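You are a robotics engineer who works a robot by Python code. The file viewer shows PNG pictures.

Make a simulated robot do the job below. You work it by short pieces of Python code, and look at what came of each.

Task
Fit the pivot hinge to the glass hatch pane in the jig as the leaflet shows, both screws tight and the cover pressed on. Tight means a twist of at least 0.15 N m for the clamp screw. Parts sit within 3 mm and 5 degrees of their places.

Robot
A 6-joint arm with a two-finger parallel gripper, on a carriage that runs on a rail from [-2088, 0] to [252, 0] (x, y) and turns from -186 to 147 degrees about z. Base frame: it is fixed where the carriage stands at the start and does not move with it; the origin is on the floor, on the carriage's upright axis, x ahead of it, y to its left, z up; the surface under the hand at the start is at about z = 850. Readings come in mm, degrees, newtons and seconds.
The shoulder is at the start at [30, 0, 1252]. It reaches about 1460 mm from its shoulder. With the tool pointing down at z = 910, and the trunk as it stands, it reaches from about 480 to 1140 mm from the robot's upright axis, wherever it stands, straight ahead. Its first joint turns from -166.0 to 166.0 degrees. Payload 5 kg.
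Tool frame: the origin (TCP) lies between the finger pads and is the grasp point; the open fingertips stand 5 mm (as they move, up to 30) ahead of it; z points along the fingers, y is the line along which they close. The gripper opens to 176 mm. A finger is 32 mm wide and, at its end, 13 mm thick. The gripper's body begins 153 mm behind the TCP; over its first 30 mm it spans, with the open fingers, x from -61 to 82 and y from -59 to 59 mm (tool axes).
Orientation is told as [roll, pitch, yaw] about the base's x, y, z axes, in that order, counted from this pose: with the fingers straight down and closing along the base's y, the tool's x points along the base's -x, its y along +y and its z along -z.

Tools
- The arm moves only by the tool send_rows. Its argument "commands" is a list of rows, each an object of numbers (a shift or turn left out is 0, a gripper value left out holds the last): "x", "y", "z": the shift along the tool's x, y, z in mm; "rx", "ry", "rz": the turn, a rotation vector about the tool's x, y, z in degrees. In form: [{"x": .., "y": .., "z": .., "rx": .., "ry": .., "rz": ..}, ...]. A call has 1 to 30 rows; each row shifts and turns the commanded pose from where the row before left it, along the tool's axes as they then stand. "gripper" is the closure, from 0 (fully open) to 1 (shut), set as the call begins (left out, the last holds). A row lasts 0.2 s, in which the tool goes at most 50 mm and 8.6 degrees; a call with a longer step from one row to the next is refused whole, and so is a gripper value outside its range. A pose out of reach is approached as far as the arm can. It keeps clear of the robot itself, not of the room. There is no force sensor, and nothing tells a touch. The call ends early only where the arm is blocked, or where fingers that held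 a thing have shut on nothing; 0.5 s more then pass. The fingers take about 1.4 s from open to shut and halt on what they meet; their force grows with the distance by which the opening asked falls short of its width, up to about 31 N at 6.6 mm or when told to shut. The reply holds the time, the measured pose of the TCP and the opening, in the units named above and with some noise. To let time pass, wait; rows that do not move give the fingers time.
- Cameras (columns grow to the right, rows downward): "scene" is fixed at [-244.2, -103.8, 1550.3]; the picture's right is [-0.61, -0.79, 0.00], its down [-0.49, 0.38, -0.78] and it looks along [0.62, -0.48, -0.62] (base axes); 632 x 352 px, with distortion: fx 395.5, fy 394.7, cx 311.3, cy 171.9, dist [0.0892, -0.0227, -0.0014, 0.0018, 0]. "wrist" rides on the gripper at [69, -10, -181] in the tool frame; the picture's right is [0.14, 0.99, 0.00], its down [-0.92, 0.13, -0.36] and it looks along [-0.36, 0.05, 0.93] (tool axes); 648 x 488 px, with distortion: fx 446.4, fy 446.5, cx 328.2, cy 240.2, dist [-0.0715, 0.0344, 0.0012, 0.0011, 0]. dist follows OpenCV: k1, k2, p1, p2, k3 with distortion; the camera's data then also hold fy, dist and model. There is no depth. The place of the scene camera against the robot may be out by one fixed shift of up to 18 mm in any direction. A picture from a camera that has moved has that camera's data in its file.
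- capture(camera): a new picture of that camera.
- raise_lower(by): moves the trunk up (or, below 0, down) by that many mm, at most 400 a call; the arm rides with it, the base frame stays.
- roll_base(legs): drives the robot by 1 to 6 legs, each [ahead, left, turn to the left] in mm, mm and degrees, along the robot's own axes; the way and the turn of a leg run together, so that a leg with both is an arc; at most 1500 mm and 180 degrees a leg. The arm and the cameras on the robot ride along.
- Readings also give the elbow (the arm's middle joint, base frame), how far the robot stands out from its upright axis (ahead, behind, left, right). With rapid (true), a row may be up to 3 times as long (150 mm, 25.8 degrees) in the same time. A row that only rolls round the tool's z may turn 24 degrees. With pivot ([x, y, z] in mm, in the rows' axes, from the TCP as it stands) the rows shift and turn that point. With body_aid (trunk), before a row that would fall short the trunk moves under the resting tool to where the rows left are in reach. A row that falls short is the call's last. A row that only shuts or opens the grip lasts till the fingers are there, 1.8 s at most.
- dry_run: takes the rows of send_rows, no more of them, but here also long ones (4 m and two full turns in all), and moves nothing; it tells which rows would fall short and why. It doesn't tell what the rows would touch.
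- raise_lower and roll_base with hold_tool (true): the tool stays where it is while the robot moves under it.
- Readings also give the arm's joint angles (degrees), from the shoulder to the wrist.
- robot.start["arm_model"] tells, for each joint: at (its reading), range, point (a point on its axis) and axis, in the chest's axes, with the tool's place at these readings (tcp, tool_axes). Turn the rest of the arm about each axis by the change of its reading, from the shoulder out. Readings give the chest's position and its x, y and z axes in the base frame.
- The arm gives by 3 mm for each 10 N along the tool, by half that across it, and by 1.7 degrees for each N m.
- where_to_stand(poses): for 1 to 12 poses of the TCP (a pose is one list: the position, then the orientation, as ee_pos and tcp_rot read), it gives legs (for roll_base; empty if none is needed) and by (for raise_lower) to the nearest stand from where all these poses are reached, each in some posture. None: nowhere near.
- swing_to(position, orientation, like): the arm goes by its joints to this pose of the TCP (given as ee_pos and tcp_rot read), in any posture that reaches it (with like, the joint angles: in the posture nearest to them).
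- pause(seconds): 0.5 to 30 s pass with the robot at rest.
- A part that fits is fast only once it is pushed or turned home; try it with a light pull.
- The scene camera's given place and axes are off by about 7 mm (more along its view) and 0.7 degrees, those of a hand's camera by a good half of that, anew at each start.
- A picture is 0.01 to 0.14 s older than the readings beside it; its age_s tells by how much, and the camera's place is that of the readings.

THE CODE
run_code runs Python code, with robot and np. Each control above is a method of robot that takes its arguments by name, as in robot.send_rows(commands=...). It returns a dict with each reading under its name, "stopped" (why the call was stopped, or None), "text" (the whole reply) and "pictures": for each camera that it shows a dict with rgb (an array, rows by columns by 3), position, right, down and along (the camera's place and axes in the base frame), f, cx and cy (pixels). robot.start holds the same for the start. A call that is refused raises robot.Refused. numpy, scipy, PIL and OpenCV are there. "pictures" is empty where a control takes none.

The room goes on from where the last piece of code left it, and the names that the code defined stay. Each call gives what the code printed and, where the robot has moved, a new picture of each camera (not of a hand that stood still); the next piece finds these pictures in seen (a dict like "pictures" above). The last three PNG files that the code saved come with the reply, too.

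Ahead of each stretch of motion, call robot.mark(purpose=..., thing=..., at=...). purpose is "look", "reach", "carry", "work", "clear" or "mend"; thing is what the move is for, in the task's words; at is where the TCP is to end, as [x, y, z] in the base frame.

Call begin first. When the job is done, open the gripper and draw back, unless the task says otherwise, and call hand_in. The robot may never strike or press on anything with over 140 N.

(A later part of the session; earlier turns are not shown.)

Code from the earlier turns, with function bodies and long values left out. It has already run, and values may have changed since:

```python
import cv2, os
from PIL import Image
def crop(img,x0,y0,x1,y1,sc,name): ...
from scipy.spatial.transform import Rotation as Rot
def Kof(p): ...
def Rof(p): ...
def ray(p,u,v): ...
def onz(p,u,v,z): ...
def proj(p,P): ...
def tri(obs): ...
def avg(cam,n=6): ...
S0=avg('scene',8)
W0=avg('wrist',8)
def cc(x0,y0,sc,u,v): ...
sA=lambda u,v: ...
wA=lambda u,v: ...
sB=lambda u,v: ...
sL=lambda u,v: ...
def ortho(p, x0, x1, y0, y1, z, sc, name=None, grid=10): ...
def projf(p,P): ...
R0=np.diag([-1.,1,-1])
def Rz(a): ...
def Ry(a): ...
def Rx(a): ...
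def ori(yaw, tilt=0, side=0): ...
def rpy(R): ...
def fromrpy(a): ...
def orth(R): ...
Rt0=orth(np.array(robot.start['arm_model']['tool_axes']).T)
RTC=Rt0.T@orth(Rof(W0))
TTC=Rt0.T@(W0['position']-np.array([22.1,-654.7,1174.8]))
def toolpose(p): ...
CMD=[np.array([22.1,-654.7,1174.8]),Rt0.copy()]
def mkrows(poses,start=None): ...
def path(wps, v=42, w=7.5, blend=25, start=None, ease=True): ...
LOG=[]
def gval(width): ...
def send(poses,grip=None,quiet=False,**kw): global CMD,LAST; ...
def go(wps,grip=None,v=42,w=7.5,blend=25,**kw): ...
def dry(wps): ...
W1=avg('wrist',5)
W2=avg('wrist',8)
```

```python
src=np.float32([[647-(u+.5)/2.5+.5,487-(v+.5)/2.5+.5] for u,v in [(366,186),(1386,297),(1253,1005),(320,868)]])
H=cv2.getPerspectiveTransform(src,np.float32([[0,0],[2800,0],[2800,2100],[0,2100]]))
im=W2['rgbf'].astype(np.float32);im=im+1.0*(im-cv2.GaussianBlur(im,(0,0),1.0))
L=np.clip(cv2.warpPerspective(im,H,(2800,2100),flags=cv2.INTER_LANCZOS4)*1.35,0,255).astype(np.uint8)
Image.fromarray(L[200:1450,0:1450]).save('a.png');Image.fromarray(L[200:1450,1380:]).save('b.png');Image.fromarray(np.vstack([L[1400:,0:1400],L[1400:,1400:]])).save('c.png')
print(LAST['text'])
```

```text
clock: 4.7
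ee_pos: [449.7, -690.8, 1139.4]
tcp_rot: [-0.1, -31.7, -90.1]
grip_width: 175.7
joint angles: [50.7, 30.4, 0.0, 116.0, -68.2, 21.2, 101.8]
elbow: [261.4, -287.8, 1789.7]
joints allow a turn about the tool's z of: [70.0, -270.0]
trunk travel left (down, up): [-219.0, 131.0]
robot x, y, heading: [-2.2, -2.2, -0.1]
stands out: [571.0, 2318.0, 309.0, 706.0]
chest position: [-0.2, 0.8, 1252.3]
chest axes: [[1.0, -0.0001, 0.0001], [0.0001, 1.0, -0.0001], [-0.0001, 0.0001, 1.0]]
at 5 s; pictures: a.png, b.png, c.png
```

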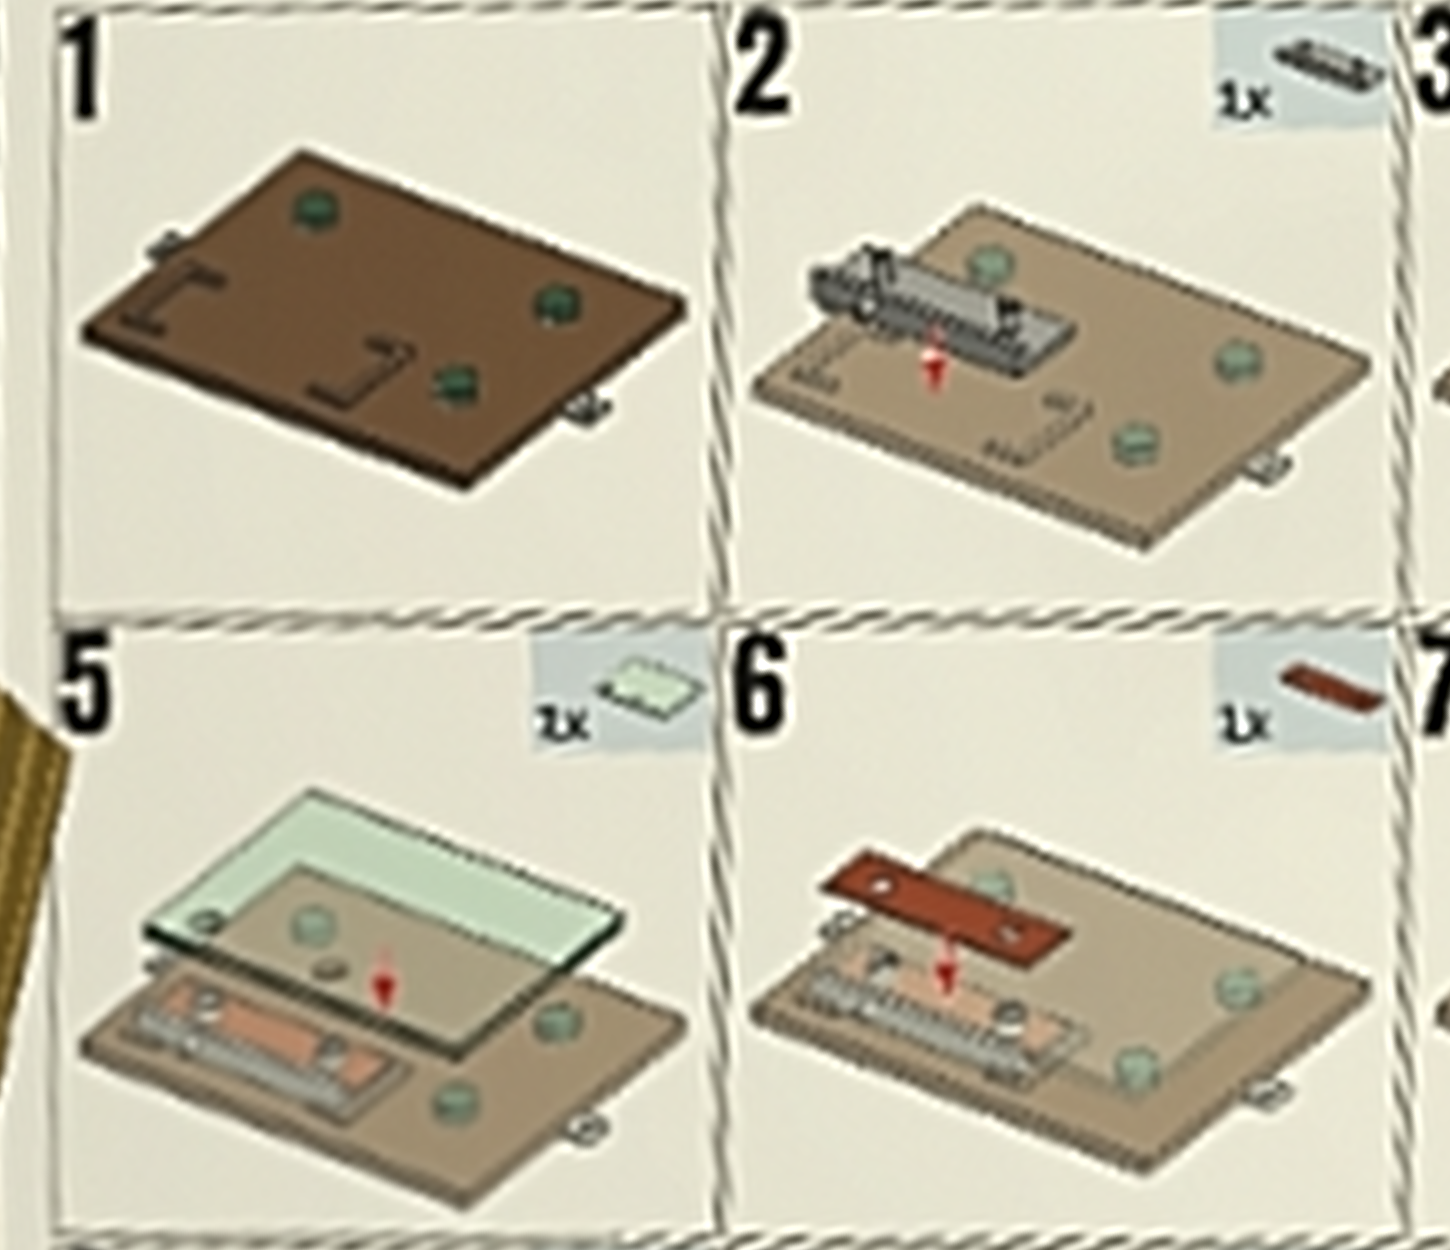

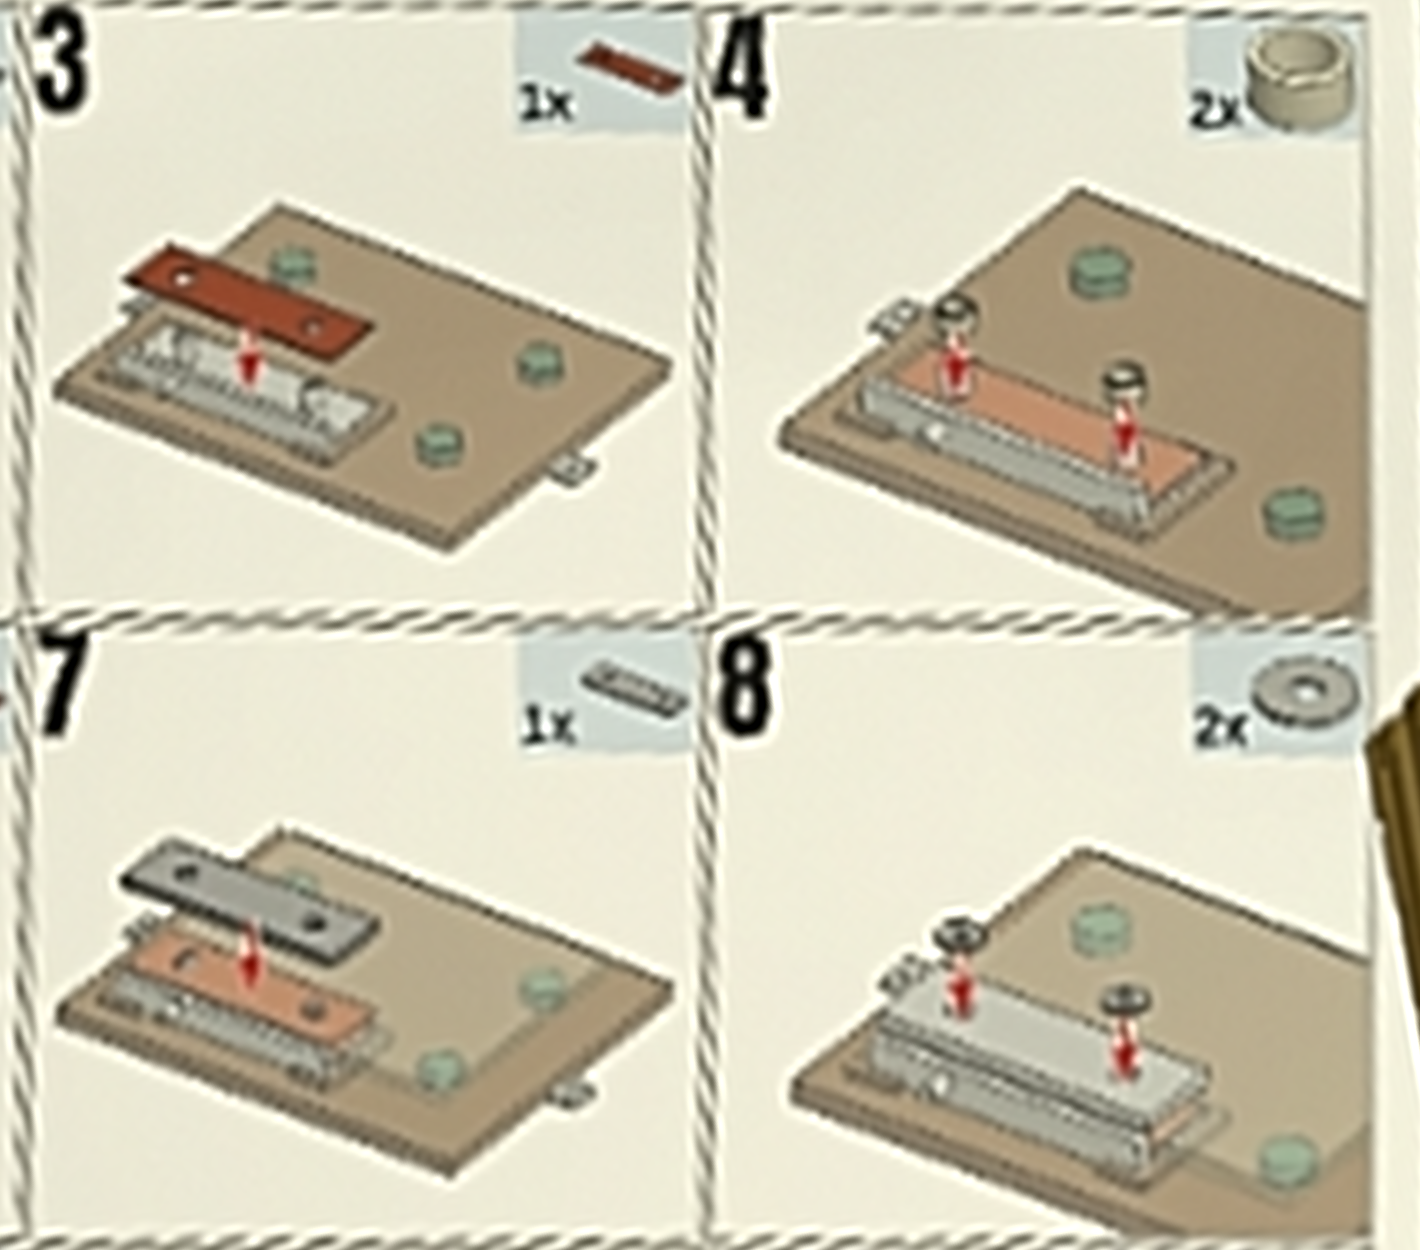

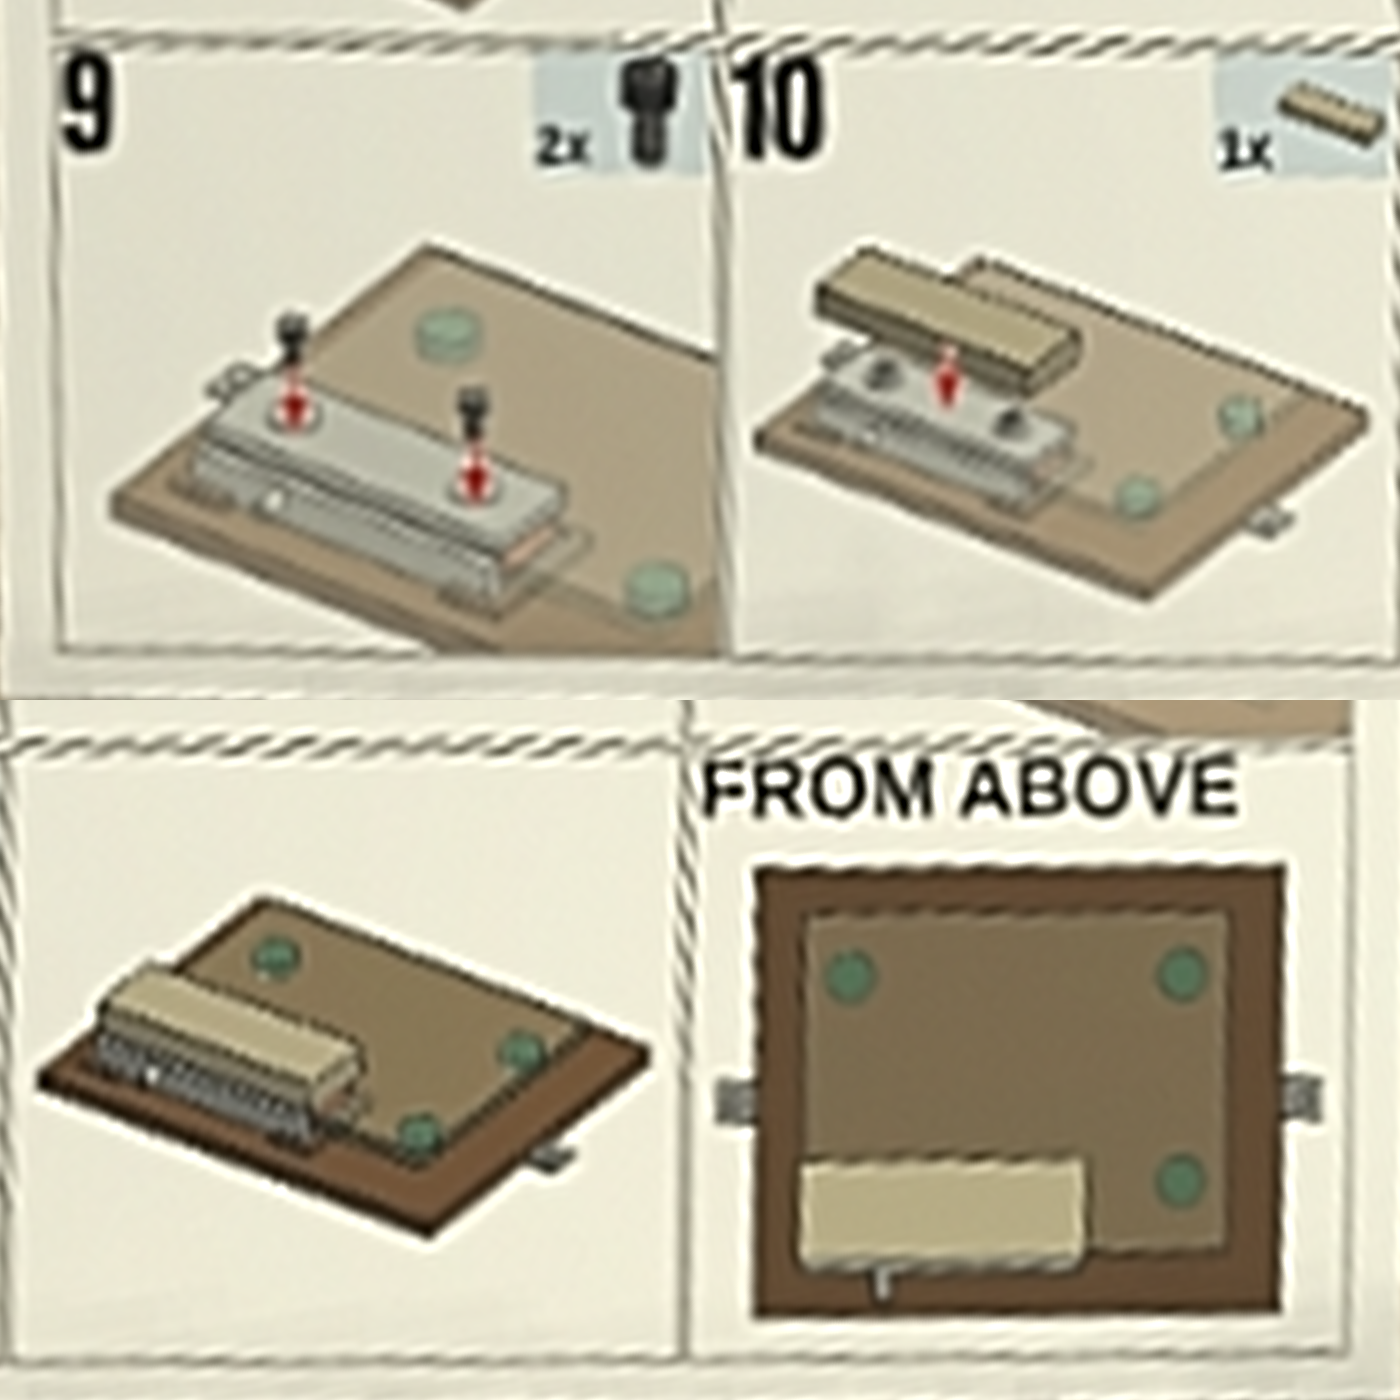

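```python
robot.mark(purpose='reach',thing='hinge body',at=[790,-440,990])
r=go([([530,-470,1040],ori(-45))])
W3=avg('wrist',5);S3=avg('scene',4)
r=go([([790,-440,990],ori(0))])
W4=avg('wrist',5);S4=avg('scene',4)
crop(W3['rgb'],0,0,648,488,2.5,'a.png')
crop(W4['rgb'],0,0,648,488,2.5,'b.png')
```

```text
t 7.2 cmd [ 530. -470. 1040.] [  0.   0. -45.] | dev [ 0.03 -0.05 -0.78] [-0.28 -0.31  0.01] | ee [530.7, -470.2, 1039.6] [-0.1, -0.2, -45.1] w 175.7 q [43.1, 35.1, 0.0, 114.9, -0.2, 29.6, 2.0]
t 9.5 cmd [ 790. -440.  990.] [-0.  0.  0.] | dev [-0.34  0.67 -0.61] [-0.16 -0.18  0.08] | ee [789.2, -438.7, 989.8] [-0.2, -0.1, 0.1] w 175.7 q [30.0, 49.7, 0.0, 87.7, -0.2, 42.4, -29.9]
at 10 s; pictures: scene, wrist, a.png, b.png
```

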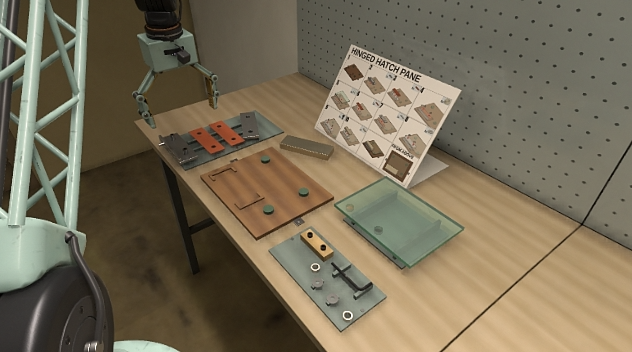

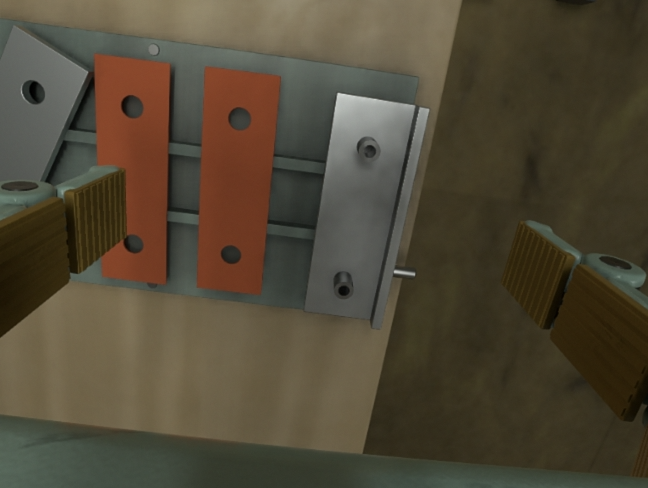

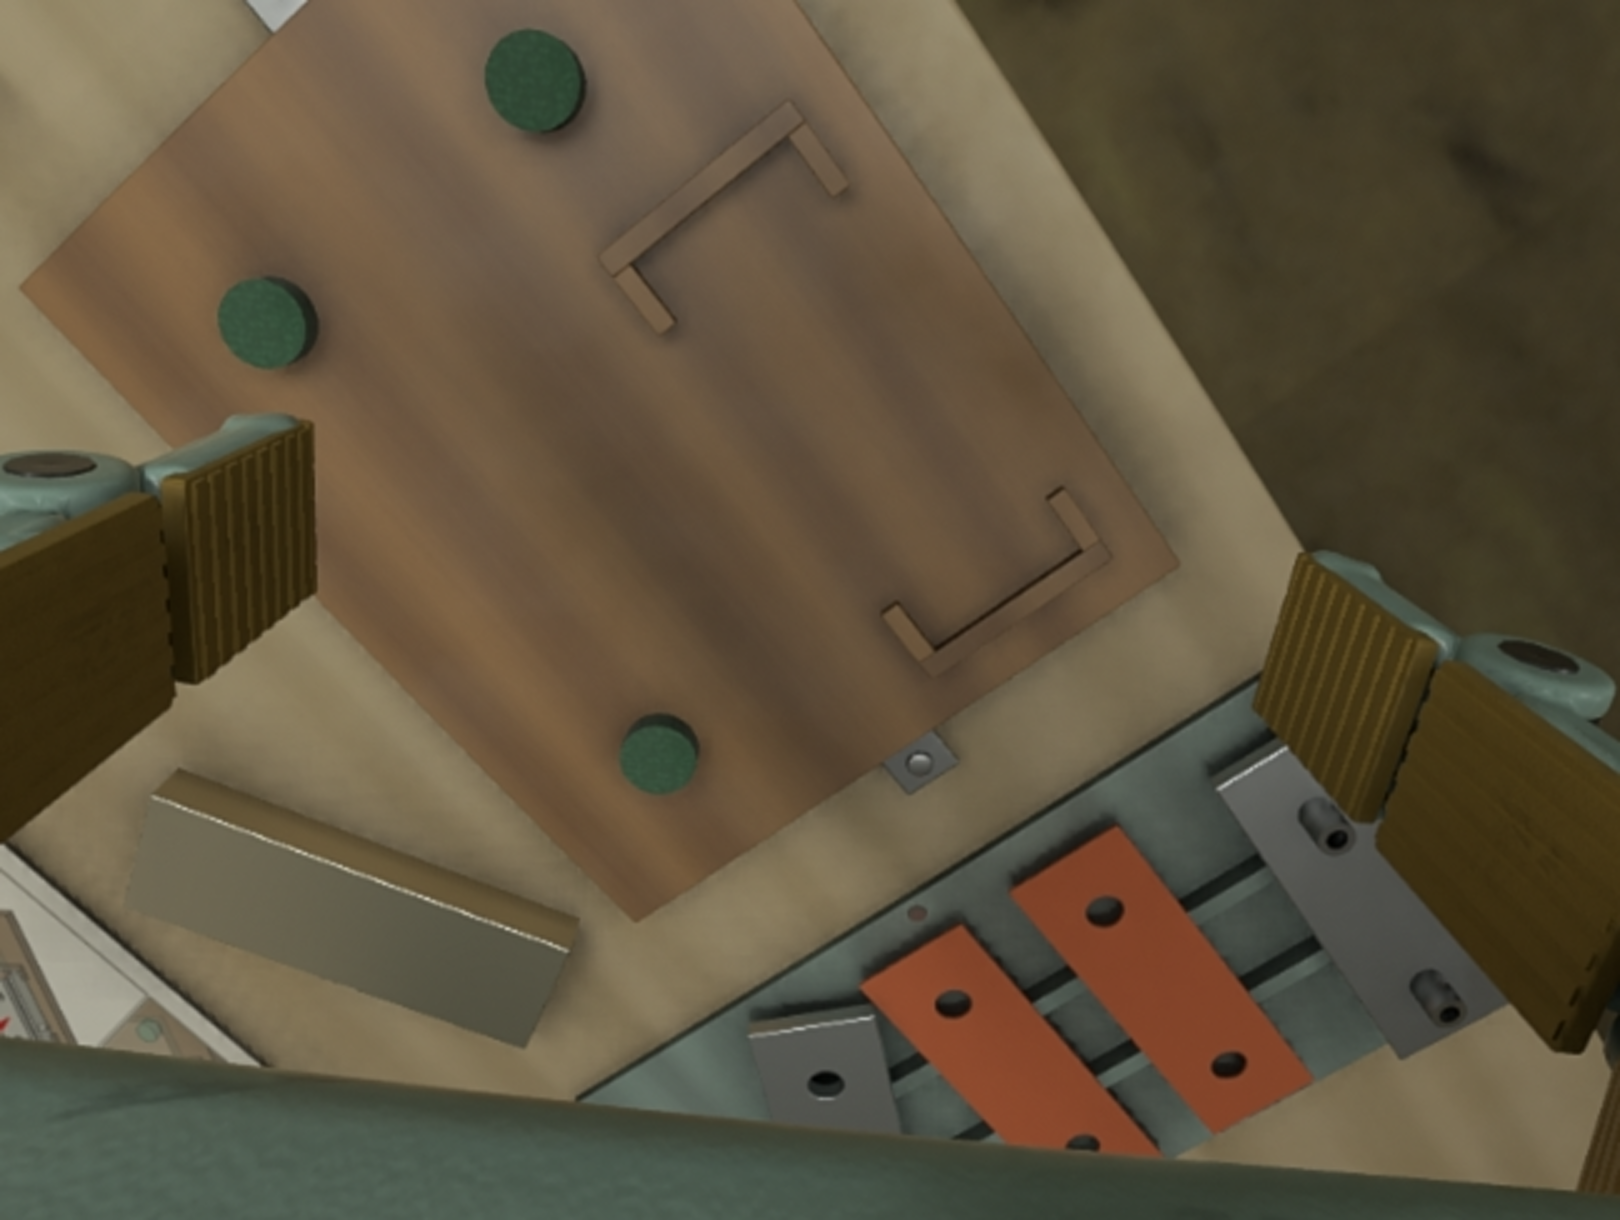

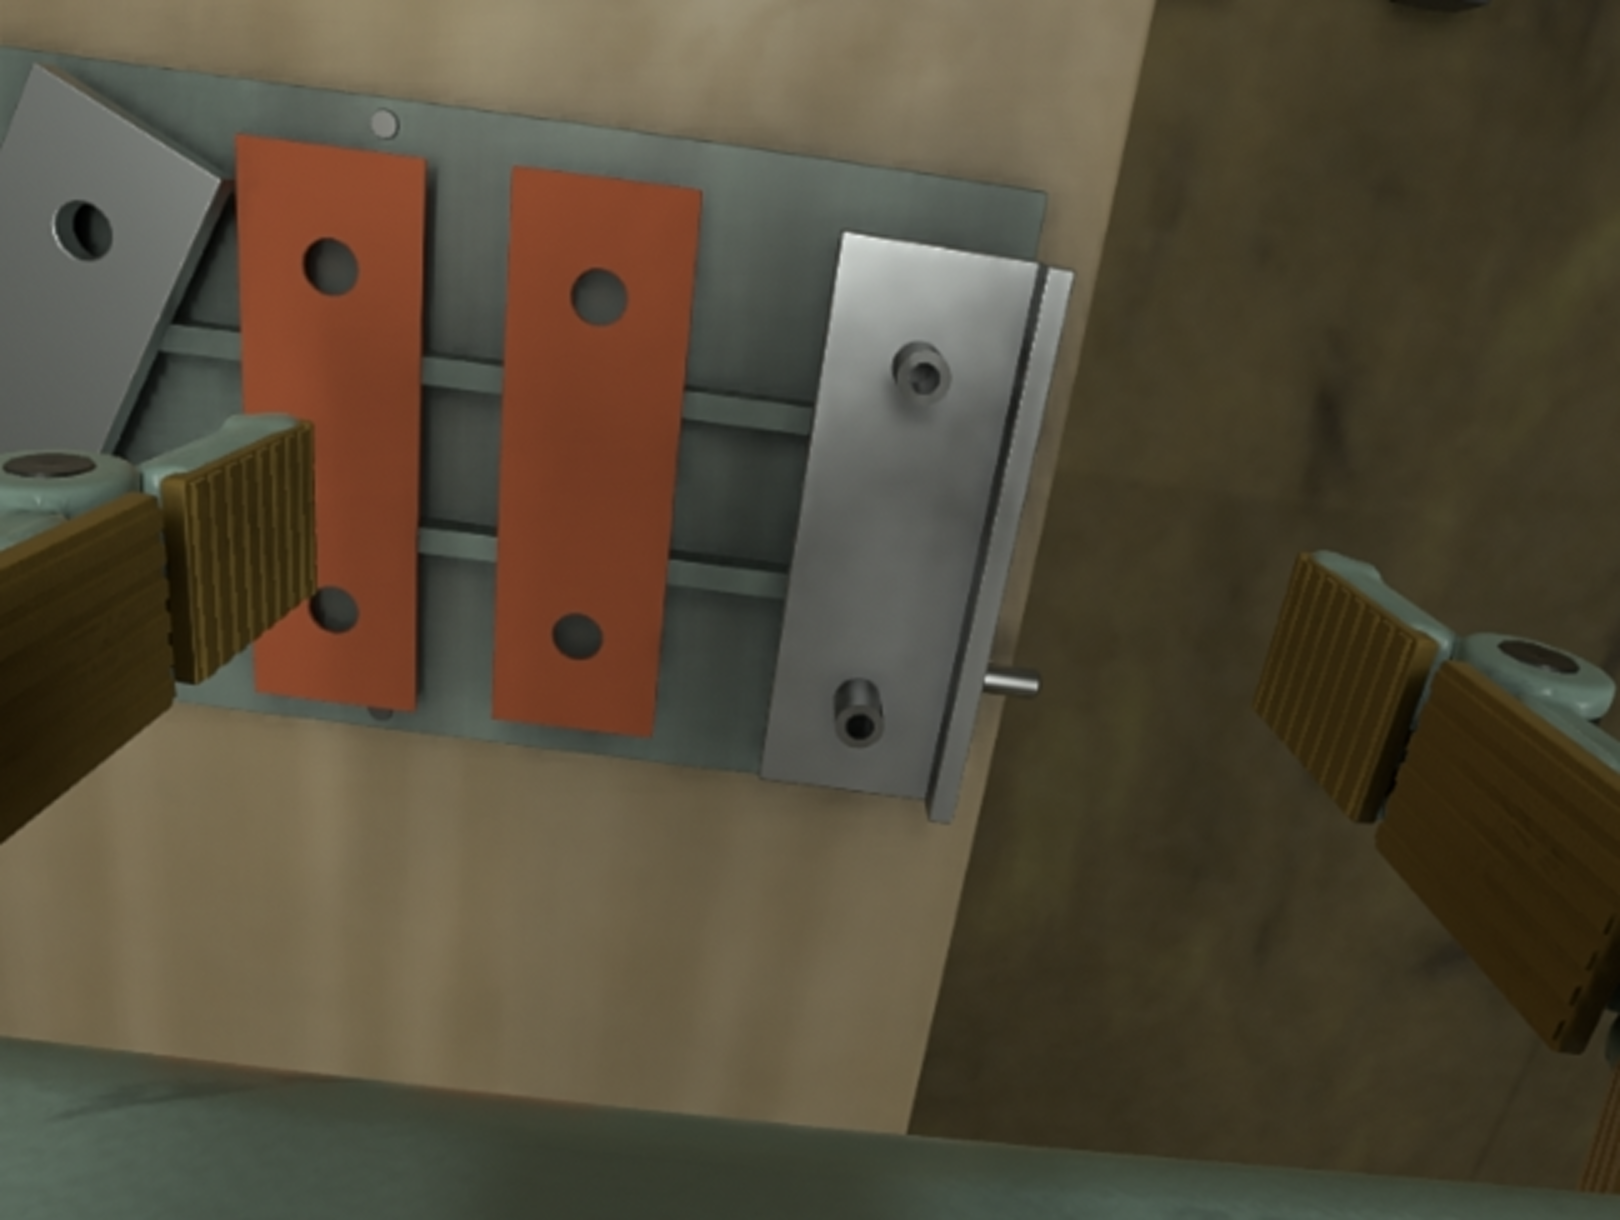

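```python
from scipy.optimize import least_squares
V={'W0':W0,'W1':W1,'W2':W2,'W3':W3,'W4':W4,'S':S0}
O=[]
def add(v,f,d):
    for k,(a,b) in d.items(): O.append((v,k,np.array(f(a,b))))
add('W1',lambda u,v:cc(0,0,2,u,v),dict(scr1=(737,35),scr2=(819,105),tdot2=(899,102),tc4=(824,212),tab1=(890,231),jA=(1073,57),jB=(756,432),pad1=(1058,252),pad2=(907,420),hole2=(492,201),hole1=(657,328),rd1=(292,206),rd2=(580,414),lBR=(436,569),lBL=(931,893),t2c=(1073,835),cv1=(833,708),cv2=(1083,741),cv3=(1058,807),cv4=(815,778),n1=(1091,336),n2=(1197,227),g4=(737,327),g3=(524,596),g2=(118,327)))
add('W2',lambda u,v:(647-(u+.5)/2.5+.5,487-(v+.5)/2.5+.5),dict(lBR=(1253,1005),lBL=(320,868),cv3=(175,1076),cv4=(615,960),cv1=(651,1075),cv2=(170,1217),t2c=(105,1040),g3=(1189,1016),lTL=(366,186),lTR=(1386,297)))
add('W3',lambda u,v:cc(0,0,2.5,u,v),dict(jB=(21,287),jC=(638,921),jD=(1180,565),pad1=(532,80),pad2=(263,323),pad3=(658,760),tab2=(919,763),n1=(600,257),n2=(789,101),n3=(1111,556),n4=(932,675),t2d=(917,913),cv1=(152,796),cv2=(569,951),cv3=(526,1047),cv4=(124,906),ga1=(1011,885),ga2=(1117,826),ga3=(1312,1080),ga4=(1217,1134),gah1=(1104,911),gah2=(1228,1065),gb1=(862,986),gb2=(962,925),gbh1=(953,1003),ph1=(826,1084),p1=(750,1036),p2=(873,1019),b1=(1337,838),b2=(1449,1012),bc4=(1402,1058),bc1=(1221,790)))
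add('W4',lambda u,v:cc(0,0,2.5,u,v),dict(t2d=(385,124),ga1=(513,167),ga2=(702,189),ga3=(653,737),ga4=(493,719),gah1=(599,296),gah2=(577,636),gb1=(237,134),gb2=(426,158),gbh1=(330,266),ph1=(82,230),p1=(36,65),p2=(221,181),b1=(925,377),b2=(859,724),bc1=(844,233),bc4=(761,777),t2c2=(1046,192)))
add('W0',wA,dict(tc1=(310,68),tc2=(948,160),tc3=(620,1253),tc4=(70,1198),bush1=(814,216),bush2=(534,810),wash1=(747,446),wash2=(681,671),scr1=(326,924),scr2=(275,1128),tdot2=(353,1205),tdot1=(629,152)))
add('W0',lambda u,v:(u,v),dict(hole1=(314,339),hole2=(325,265),g2=(185,145),g3=(180,347),g4=(331,363),pad2=(330,418),pad1=(409,426),tab1=(387,375),rd1=(275,179),lBR=(160,296)))
add('S',sA,dict(tc1=(820,790),tc2=(545,997),tc3=(110,512),tc4=(366,368),bush1=(587,902),bush2=(391,611),wash1=(495,802),wash2=(406,705),scr1=(440,490),scr2=(360,414),hole1=(598,256),hole2=(770,389),g2=(1285,375),g3=(815,68),g4=(505,235),tab1=(293,342),tdot1=(673,871),tdot2=(254,442)))
add('S',sB,dict(jD=(362,483),jC=(792,311),jB=(1163,610),jA=(700,858),pad3=(752,382),pad2=(982,577),pad1=(771,682),gah2=(355,229),gah1=(441,309),gbh1=(561,262),ph1=(662,218),b2=(195,240),b1=(273,327),t2c=(864,221),t2c2=(273,452),cv2=(842,290),cv3=(885,240),cv4=(1163,310),cv1=(1128,362)))
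add('S',sL,dict(lBL=(102,655),lBR=(745,1075),lTL=(360,65)))
CAL=np.zeros(14)
def fix(p,c=None):
    c=CAL if c is None else c
    q=dict(p)
    if p['f']>420:
        tp,tR=toolpose(p);R=tR@Rot.from_rotvec(c[3:6],degrees=True).as_matrix()@RTC;q['position']=tp+tR@(TTC+c[:3]);q['tp']=tp;q['tR']=tR;k=1+c[12]/100
    else:
        R=Rot.from_rotvec(c[9:12],degrees=True).as_matrix()@orth(Rof(p));q['position']=p['position']+c[6:9];k=1+c[13]/100
    q['right'],q['down'],q['along']=R.T;q['f']=p['f']*k;q['fy']=p['fy']*k
    return q
names=sorted({k for v,k,u in O if sum(1 for o in O if o[1]==k)>1})
X0=np.array([tri([(V[v],*u) for v,k,u in O if k==n])[0] for n in names])
def res(x,fs=.3):
    c=x[:14];X=x[14:].reshape(-1,3);F={k:fix(p,c) for k,p in V.items()}
    r=[(projf(F[v],X[names.index(k)])[0]-u)/.4 for v,k,u in O if k in names]
    return np.concatenate(r+[c/np.array([3,3,3,.4,.4,.4,15,15,15,.7,.7,.7,fs,fs])])
for fs in (.01,2):
    s=least_squares(res,np.r_[np.zeros(14),X0.ravel()],loss='soft_l1',args=(fs,))
    print(s.cost,s.x[:14],np.sqrt(np.diag(np.linalg.inv(s.jac.T@s.jac)))[:14])
X=s.x[14:].reshape(-1,3);rr=s.fun[:-14].reshape(-1,2)*.4;OO=[o for o in O if o[1] in names]
for i,n in enumerate(names): print(n,X[i],[(o[0],rr[j].round(1).tolist()) for j,o in enumerate(OO) if o[1]==n])
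```

```text
57.82081132544363 [ -2.17   2.31  -6.05  -0.57   0.21   0.07 -16.65   8.62  25.64  -0.57  -0.53  -0.09   0.     0.  ] [0.67 0.9  0.59 0.09 0.07 0.02 1.34 2.87 2.66 0.15 0.12 0.08 0.01 0.01]
57.25512549741789 [ -1.68   1.9   -7.19  -0.6    0.18   0.07 -16.84   8.36  26.42  -0.55  -0.52  -0.09   0.3    0.09] [0.82 1.05 1.31 0.1  0.08 0.02 4.93 5.17 4.79 0.15 0.12 0.08 0.31 0.71]
b1 [ 766.61 -411.86  892.77] [('W3', [-0.0, -0.1]), ('W4', [-0.1, -0.0]), ('S', [-0.3, -0.3])]
b2 [ 866.23 -413.5   893.15] [('W3', [-0.3, 0.1]), ('W4', [0.2, 0.0]), ('S', [-0.2, -0.0])]
bc1 [ 735.43 -436.54  876.11] [('W3', [-0.6, 0.2]), ('W4', [0.4, 0.1])]
bc4 [ 897.78 -438.72  874.92] [('W3', [-0.0, 0.0]), ('W4', [0.0, 0.0])]
bush1 [  55.6  -435.63  863.64] [('W0', [-0.0, -0.1]), ('S', [-0.1, -0.1])]
bush2 [ 188.82 -459.    863.43] [('W0', [0.0, 0.1]), ('S', [0.2, 0.2])]
cv1 [ 499.91 -755.65  870.21] [('W1', [0.1, -0.8]), ('W2', [0.2, 0.4]), ('W3', [-0.1, -0.1]), ('S', [-0.1, 0.0])]
cv2 [ 647.57 -677.8   869.41] [('W1', [-0.0, -0.7]), ('W2', [0.5, 0.3]), ('W3', [-0.3, -0.1]), ('S', [-0.1, 0.0])]
cv3 [ 672.61 -724.34  871.03] [('W1', [-0.4, -0.4]), ('W2', [1.0, -0.1]), ('W3', [-0.5, 0.1]), ('S', [-0.0, -0.0])]
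cv4 [ 525.59 -802.24  871.97] [('W1', [-0.1, -0.6]), ('W2', [0.5, 0.2]), ('W3', [-0.1, -0.1]), ('S', [0.1, -0.5])]
g2 [  47.48 -796.39  893.48] [('W1', [0.1, -0.3]), ('W0', [-0.3, 0.1]), ('S', [0.0, 0.0])]
g3 [ 298.18 -796.08  894.63] [('W1', [-0.5, 0.2]), ('W2', [0.1, -0.2]), ('W0', [0.2, -0.0]), ('S', [-0.1, -0.5])]
g4 [ 297.02 -607.    893.86] [('W1', [0.1, -0.2]), ('W0', [-0.3, 0.0]), ('S', [0.2, 0.0])]
ga1 [ 730.87 -525.22  863.66] [('W3', [-2.1, 0.5]), ('W4', [0.6, 0.0])]
ga2 [ 729.8  -474.95  869.65] [('W3', [0.3, -0.2]), ('W4', [-0.2, -0.0])]
ga3 [ 891.63 -473.91  869.15] [('W3', [1.1, -0.3]), ('W4', [-0.5, -0.1])]
ga4 [ 891.65 -522.73  870.21] [('W3', [-0.5, 0.3]), ('W4', [0.3, 0.0])]
gah1 [ 760.7  -499.52  869.05] [('W3', [0.2, -0.0]), ('W4', [-0.1, -0.0]), ('S', [0.2, 0.3])]
gah2 [ 860.47 -498.98  869.77] [('W3', [0.4, -0.1]), ('W4', [-0.2, -0.0]), ('S', [0.3, 0.2])]
gb1 [ 731.39 -595.81  870.18] [('W3', [-0.2, 0.2]), ('W4', [0.1, -0.0])]
gb2 [ 731.34 -546.86  869.74] [('W3', [0.2, -0.2]), ('W4', [-0.2, -0.0])]
gbh1 [ 762.01 -572.21  868.92] [('W3', [0.1, 0.2]), ('W4', [0.0, -0.0]), ('S', [0.3, 0.4])]
hole1 [ 266.19 -632.31  890.76] [('W1', [0.1, -0.1]), ('W0', [-0.1, -0.1]), ('S', [0.2, -0.3])]
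hole2 [ 165.4  -632.01  890.45] [('W1', [-0.1, 0.1]), ('W0', [0.1, 0.2]), ('S', [0.1, 0.5])]
jA [ 349.78 -402.8   859.26] [('W1', [-0.1, -0.0]), ('S', [-0.4, -0.2])]
jB [ 348.77 -649.51  863.26] [('W1', [-0.3, 0.3]), ('W3', [0.1, -0.2]), ('S', [-0.4, -0.6])]
jC [ 657.56 -651.6   860.96] [('W3', [-0.0, 0.0]), ('S', [-0.1, 0.1])]
jD [ 656.86 -403.    863.14] [('W3', [-0.0, -0.0]), ('S', [-0.1, -0.0])]
lBL [ 671.3  -837.45  856.36] [('W1', [-0.2, -0.1]), ('W2', [0.0, 0.0]), ('S', [-0.2, -0.5])]
lBR [ 253.06 -834.37  854.85] [('W1', [-1.1, 0.0]), ('W2', [0.1, 0.1]), ('W0', [0.1, 0.2]), ('S', [-0.9, 1.0])]
lTL [ 670.82 -988.32 1115.08] [('W2', [0.0, 0.0]), ('S', [0.0, 0.1])]
n1 [ 457.46 -495.35  865.26] [('W1', [0.0, -0.1]), ('W3', [-0.0, 0.1])]
n2 [ 457.57 -421.03  868.59] [('W1', [0.1, -0.4]), ('W3', [-0.1, 0.2])]
p1 [ 721.12 -644.22  874.6 ] [('W3', [0.1, -0.1]), ('W4', [-0.1, 0.0])]
p2 [ 743.26 -598.12  875.55] [('W3', [0.8, -0.8]), ('W4', [-0.5, 0.0])]
pad1 [ 407.37 -477.1   871.44] [('W1', [-0.6, -0.1]), ('W3', [0.1, 0.1]), ('W0', [1.0, 0.4]), ('S', [0.2, 0.0])]
pad2 [ 407.3  -591.95  871.05] [('W1', [-0.4, -0.2]), ('W3', [0.1, 0.1]), ('W0', [0.2, 0.5]), ('S', [0.2, 0.2])]
pad3 [ 602.88 -592.88  871.19] [('W3', [0.0, -0.0]), ('S', [0.2, -0.1])]
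ph1 [ 760.   -635.37  875.3 ] [('W3', [-0.1, 0.3]), ('W4', [0.1, -0.0]), ('S', [0.2, 0.2])]
rd1 [  80.12 -701.65  857.73] [('W1', [-0.0, 0.0]), ('W0', [0.0, -0.0])]
scr1 [ 212.42 -501.88  879.65] [('W1', [-0.0, 0.2]), ('W0', [0.3, 0.1]), ('S', [0.2, 0.2])]
scr2 [ 262.9  -501.61  879.22] [('W1', [-0.1, 0.2]), ('W0', [0.4, 0.2]), ('S', [0.1, 0.4])]
t2c [ 713.41 -739.71  858.4 ] [('W1', [-0.1, 0.3]), ('W2', [0.0, -0.3]), ('S', [0.4, -0.2])]
t2c2 [ 717.81 -382.9   854.74] [('W4', [-0.0, -0.0]), ('S', [-0.2, 0.0])]
t2d [ 724.44 -562.21  857.07] [('W3', [0.2, -0.1]), ('W4', [-0.1, -0.0])]
tab1 [ 336.78 -521.61  852.57] [('W1', [0.0, -0.0]), ('W0', [-0.0, -0.2]), ('S', [-0.2, -0.5])]
tc1 [  43.33 -536.15  851.43] [('W0', [-0.0, -0.0]), ('S', [-0.0, -0.0])]
tc2 [  43.1  -407.04  852.82] [('W0', [0.0, 0.1]), ('S', [0.1, 0.1])]
tc3 [ 302.61 -406.68  853.6 ] [('W0', [0.0, -0.0]), ('S', [-0.0, -0.0])]
tc4 [ 302.58 -536.04  854.09] [('W1', [0.1, 0.1]), ('W0', [0.2, -0.2]), ('S', [0.2, -0.2])]
tdot1 [  50.29 -471.28  854.22] [('W0', [0.0, 0.0]), ('S', [0.0, 0.0])]
tdot2 [ 296.47 -471.92  855.07] [('W1', [-0.2, 0.0]), ('W0', [0.0, 0.2]), ('S', [-0.2, 0.2])]
wash1 [ 103.35 -436.17  863.75] [('W0', [-0.0, -0.1]), ('S', [-0.1, -0.1])]
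wash2 [ 152.97 -436.75  864.19] [('W0', [-0.0, -0.0]), ('S', [-0.1, -0.1])]
at 10 s; pictures: none, as the robot has not moved
```

```python
s=least_squares(res,np.r_[np.zeros(14),X0.ravel()],loss='soft_l1',args=(.01,));CAL=s.x[:14].copy()
F4=fix(W4)
for sx,sy,uv in [(16,-87.85,(313,422)),(-16,-87.85,(317,592)),(16,87.85,(1299,553)),(-16,87.85,(1253,706))]:
    u=cc(0,0,2.5,*uv);d=F4['tR'].T@ray(F4,*u);o=F4['tR'].T@(F4['position']-F4['tp'])
    print(o+d*(5-o[2])/d[2], o+d*(sy-o[1])/d[1])
print(os.listdir('pics')[:10])
crop(W4['rgb'],280,80,440,340,6,'a.png')
crop(W3['rgb'],225,25,465,285,5,'b.png')
Image.fromarray(np.hstack([cv2.resize(S4['rgb'][0:140,120:240],None,fx=7,fy=7,interpolation=cv2.INTER_CUBIC),cv2.resize(S0['rgb'][0:196,400:580],None,fx=5,fy=5,interpolation=cv2.INTER_CUBIC)])).save('c.png')
```

```text
[ 15.72 -88.5    5.  ] [ 16.14 -87.85   3.46]
[-16.41 -88.42   5.  ] [-15.82 -87.85   3.64]
[15.41 90.36  5.  ] [16.74 87.85  0.08]
[-16.14  90.45   5.  ] [-13.93  87.85  -0.1 ]
['024_wrist.json', '001_scene.png', '020_scene.png', '065_scene.json', '054_scene.json', '057_scene.png', '046_scene.json', '069_wrist.json', '063_wrist.json', '034_wrist.json']
at 10 s; pictures: a.png, b.png, c.png
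```

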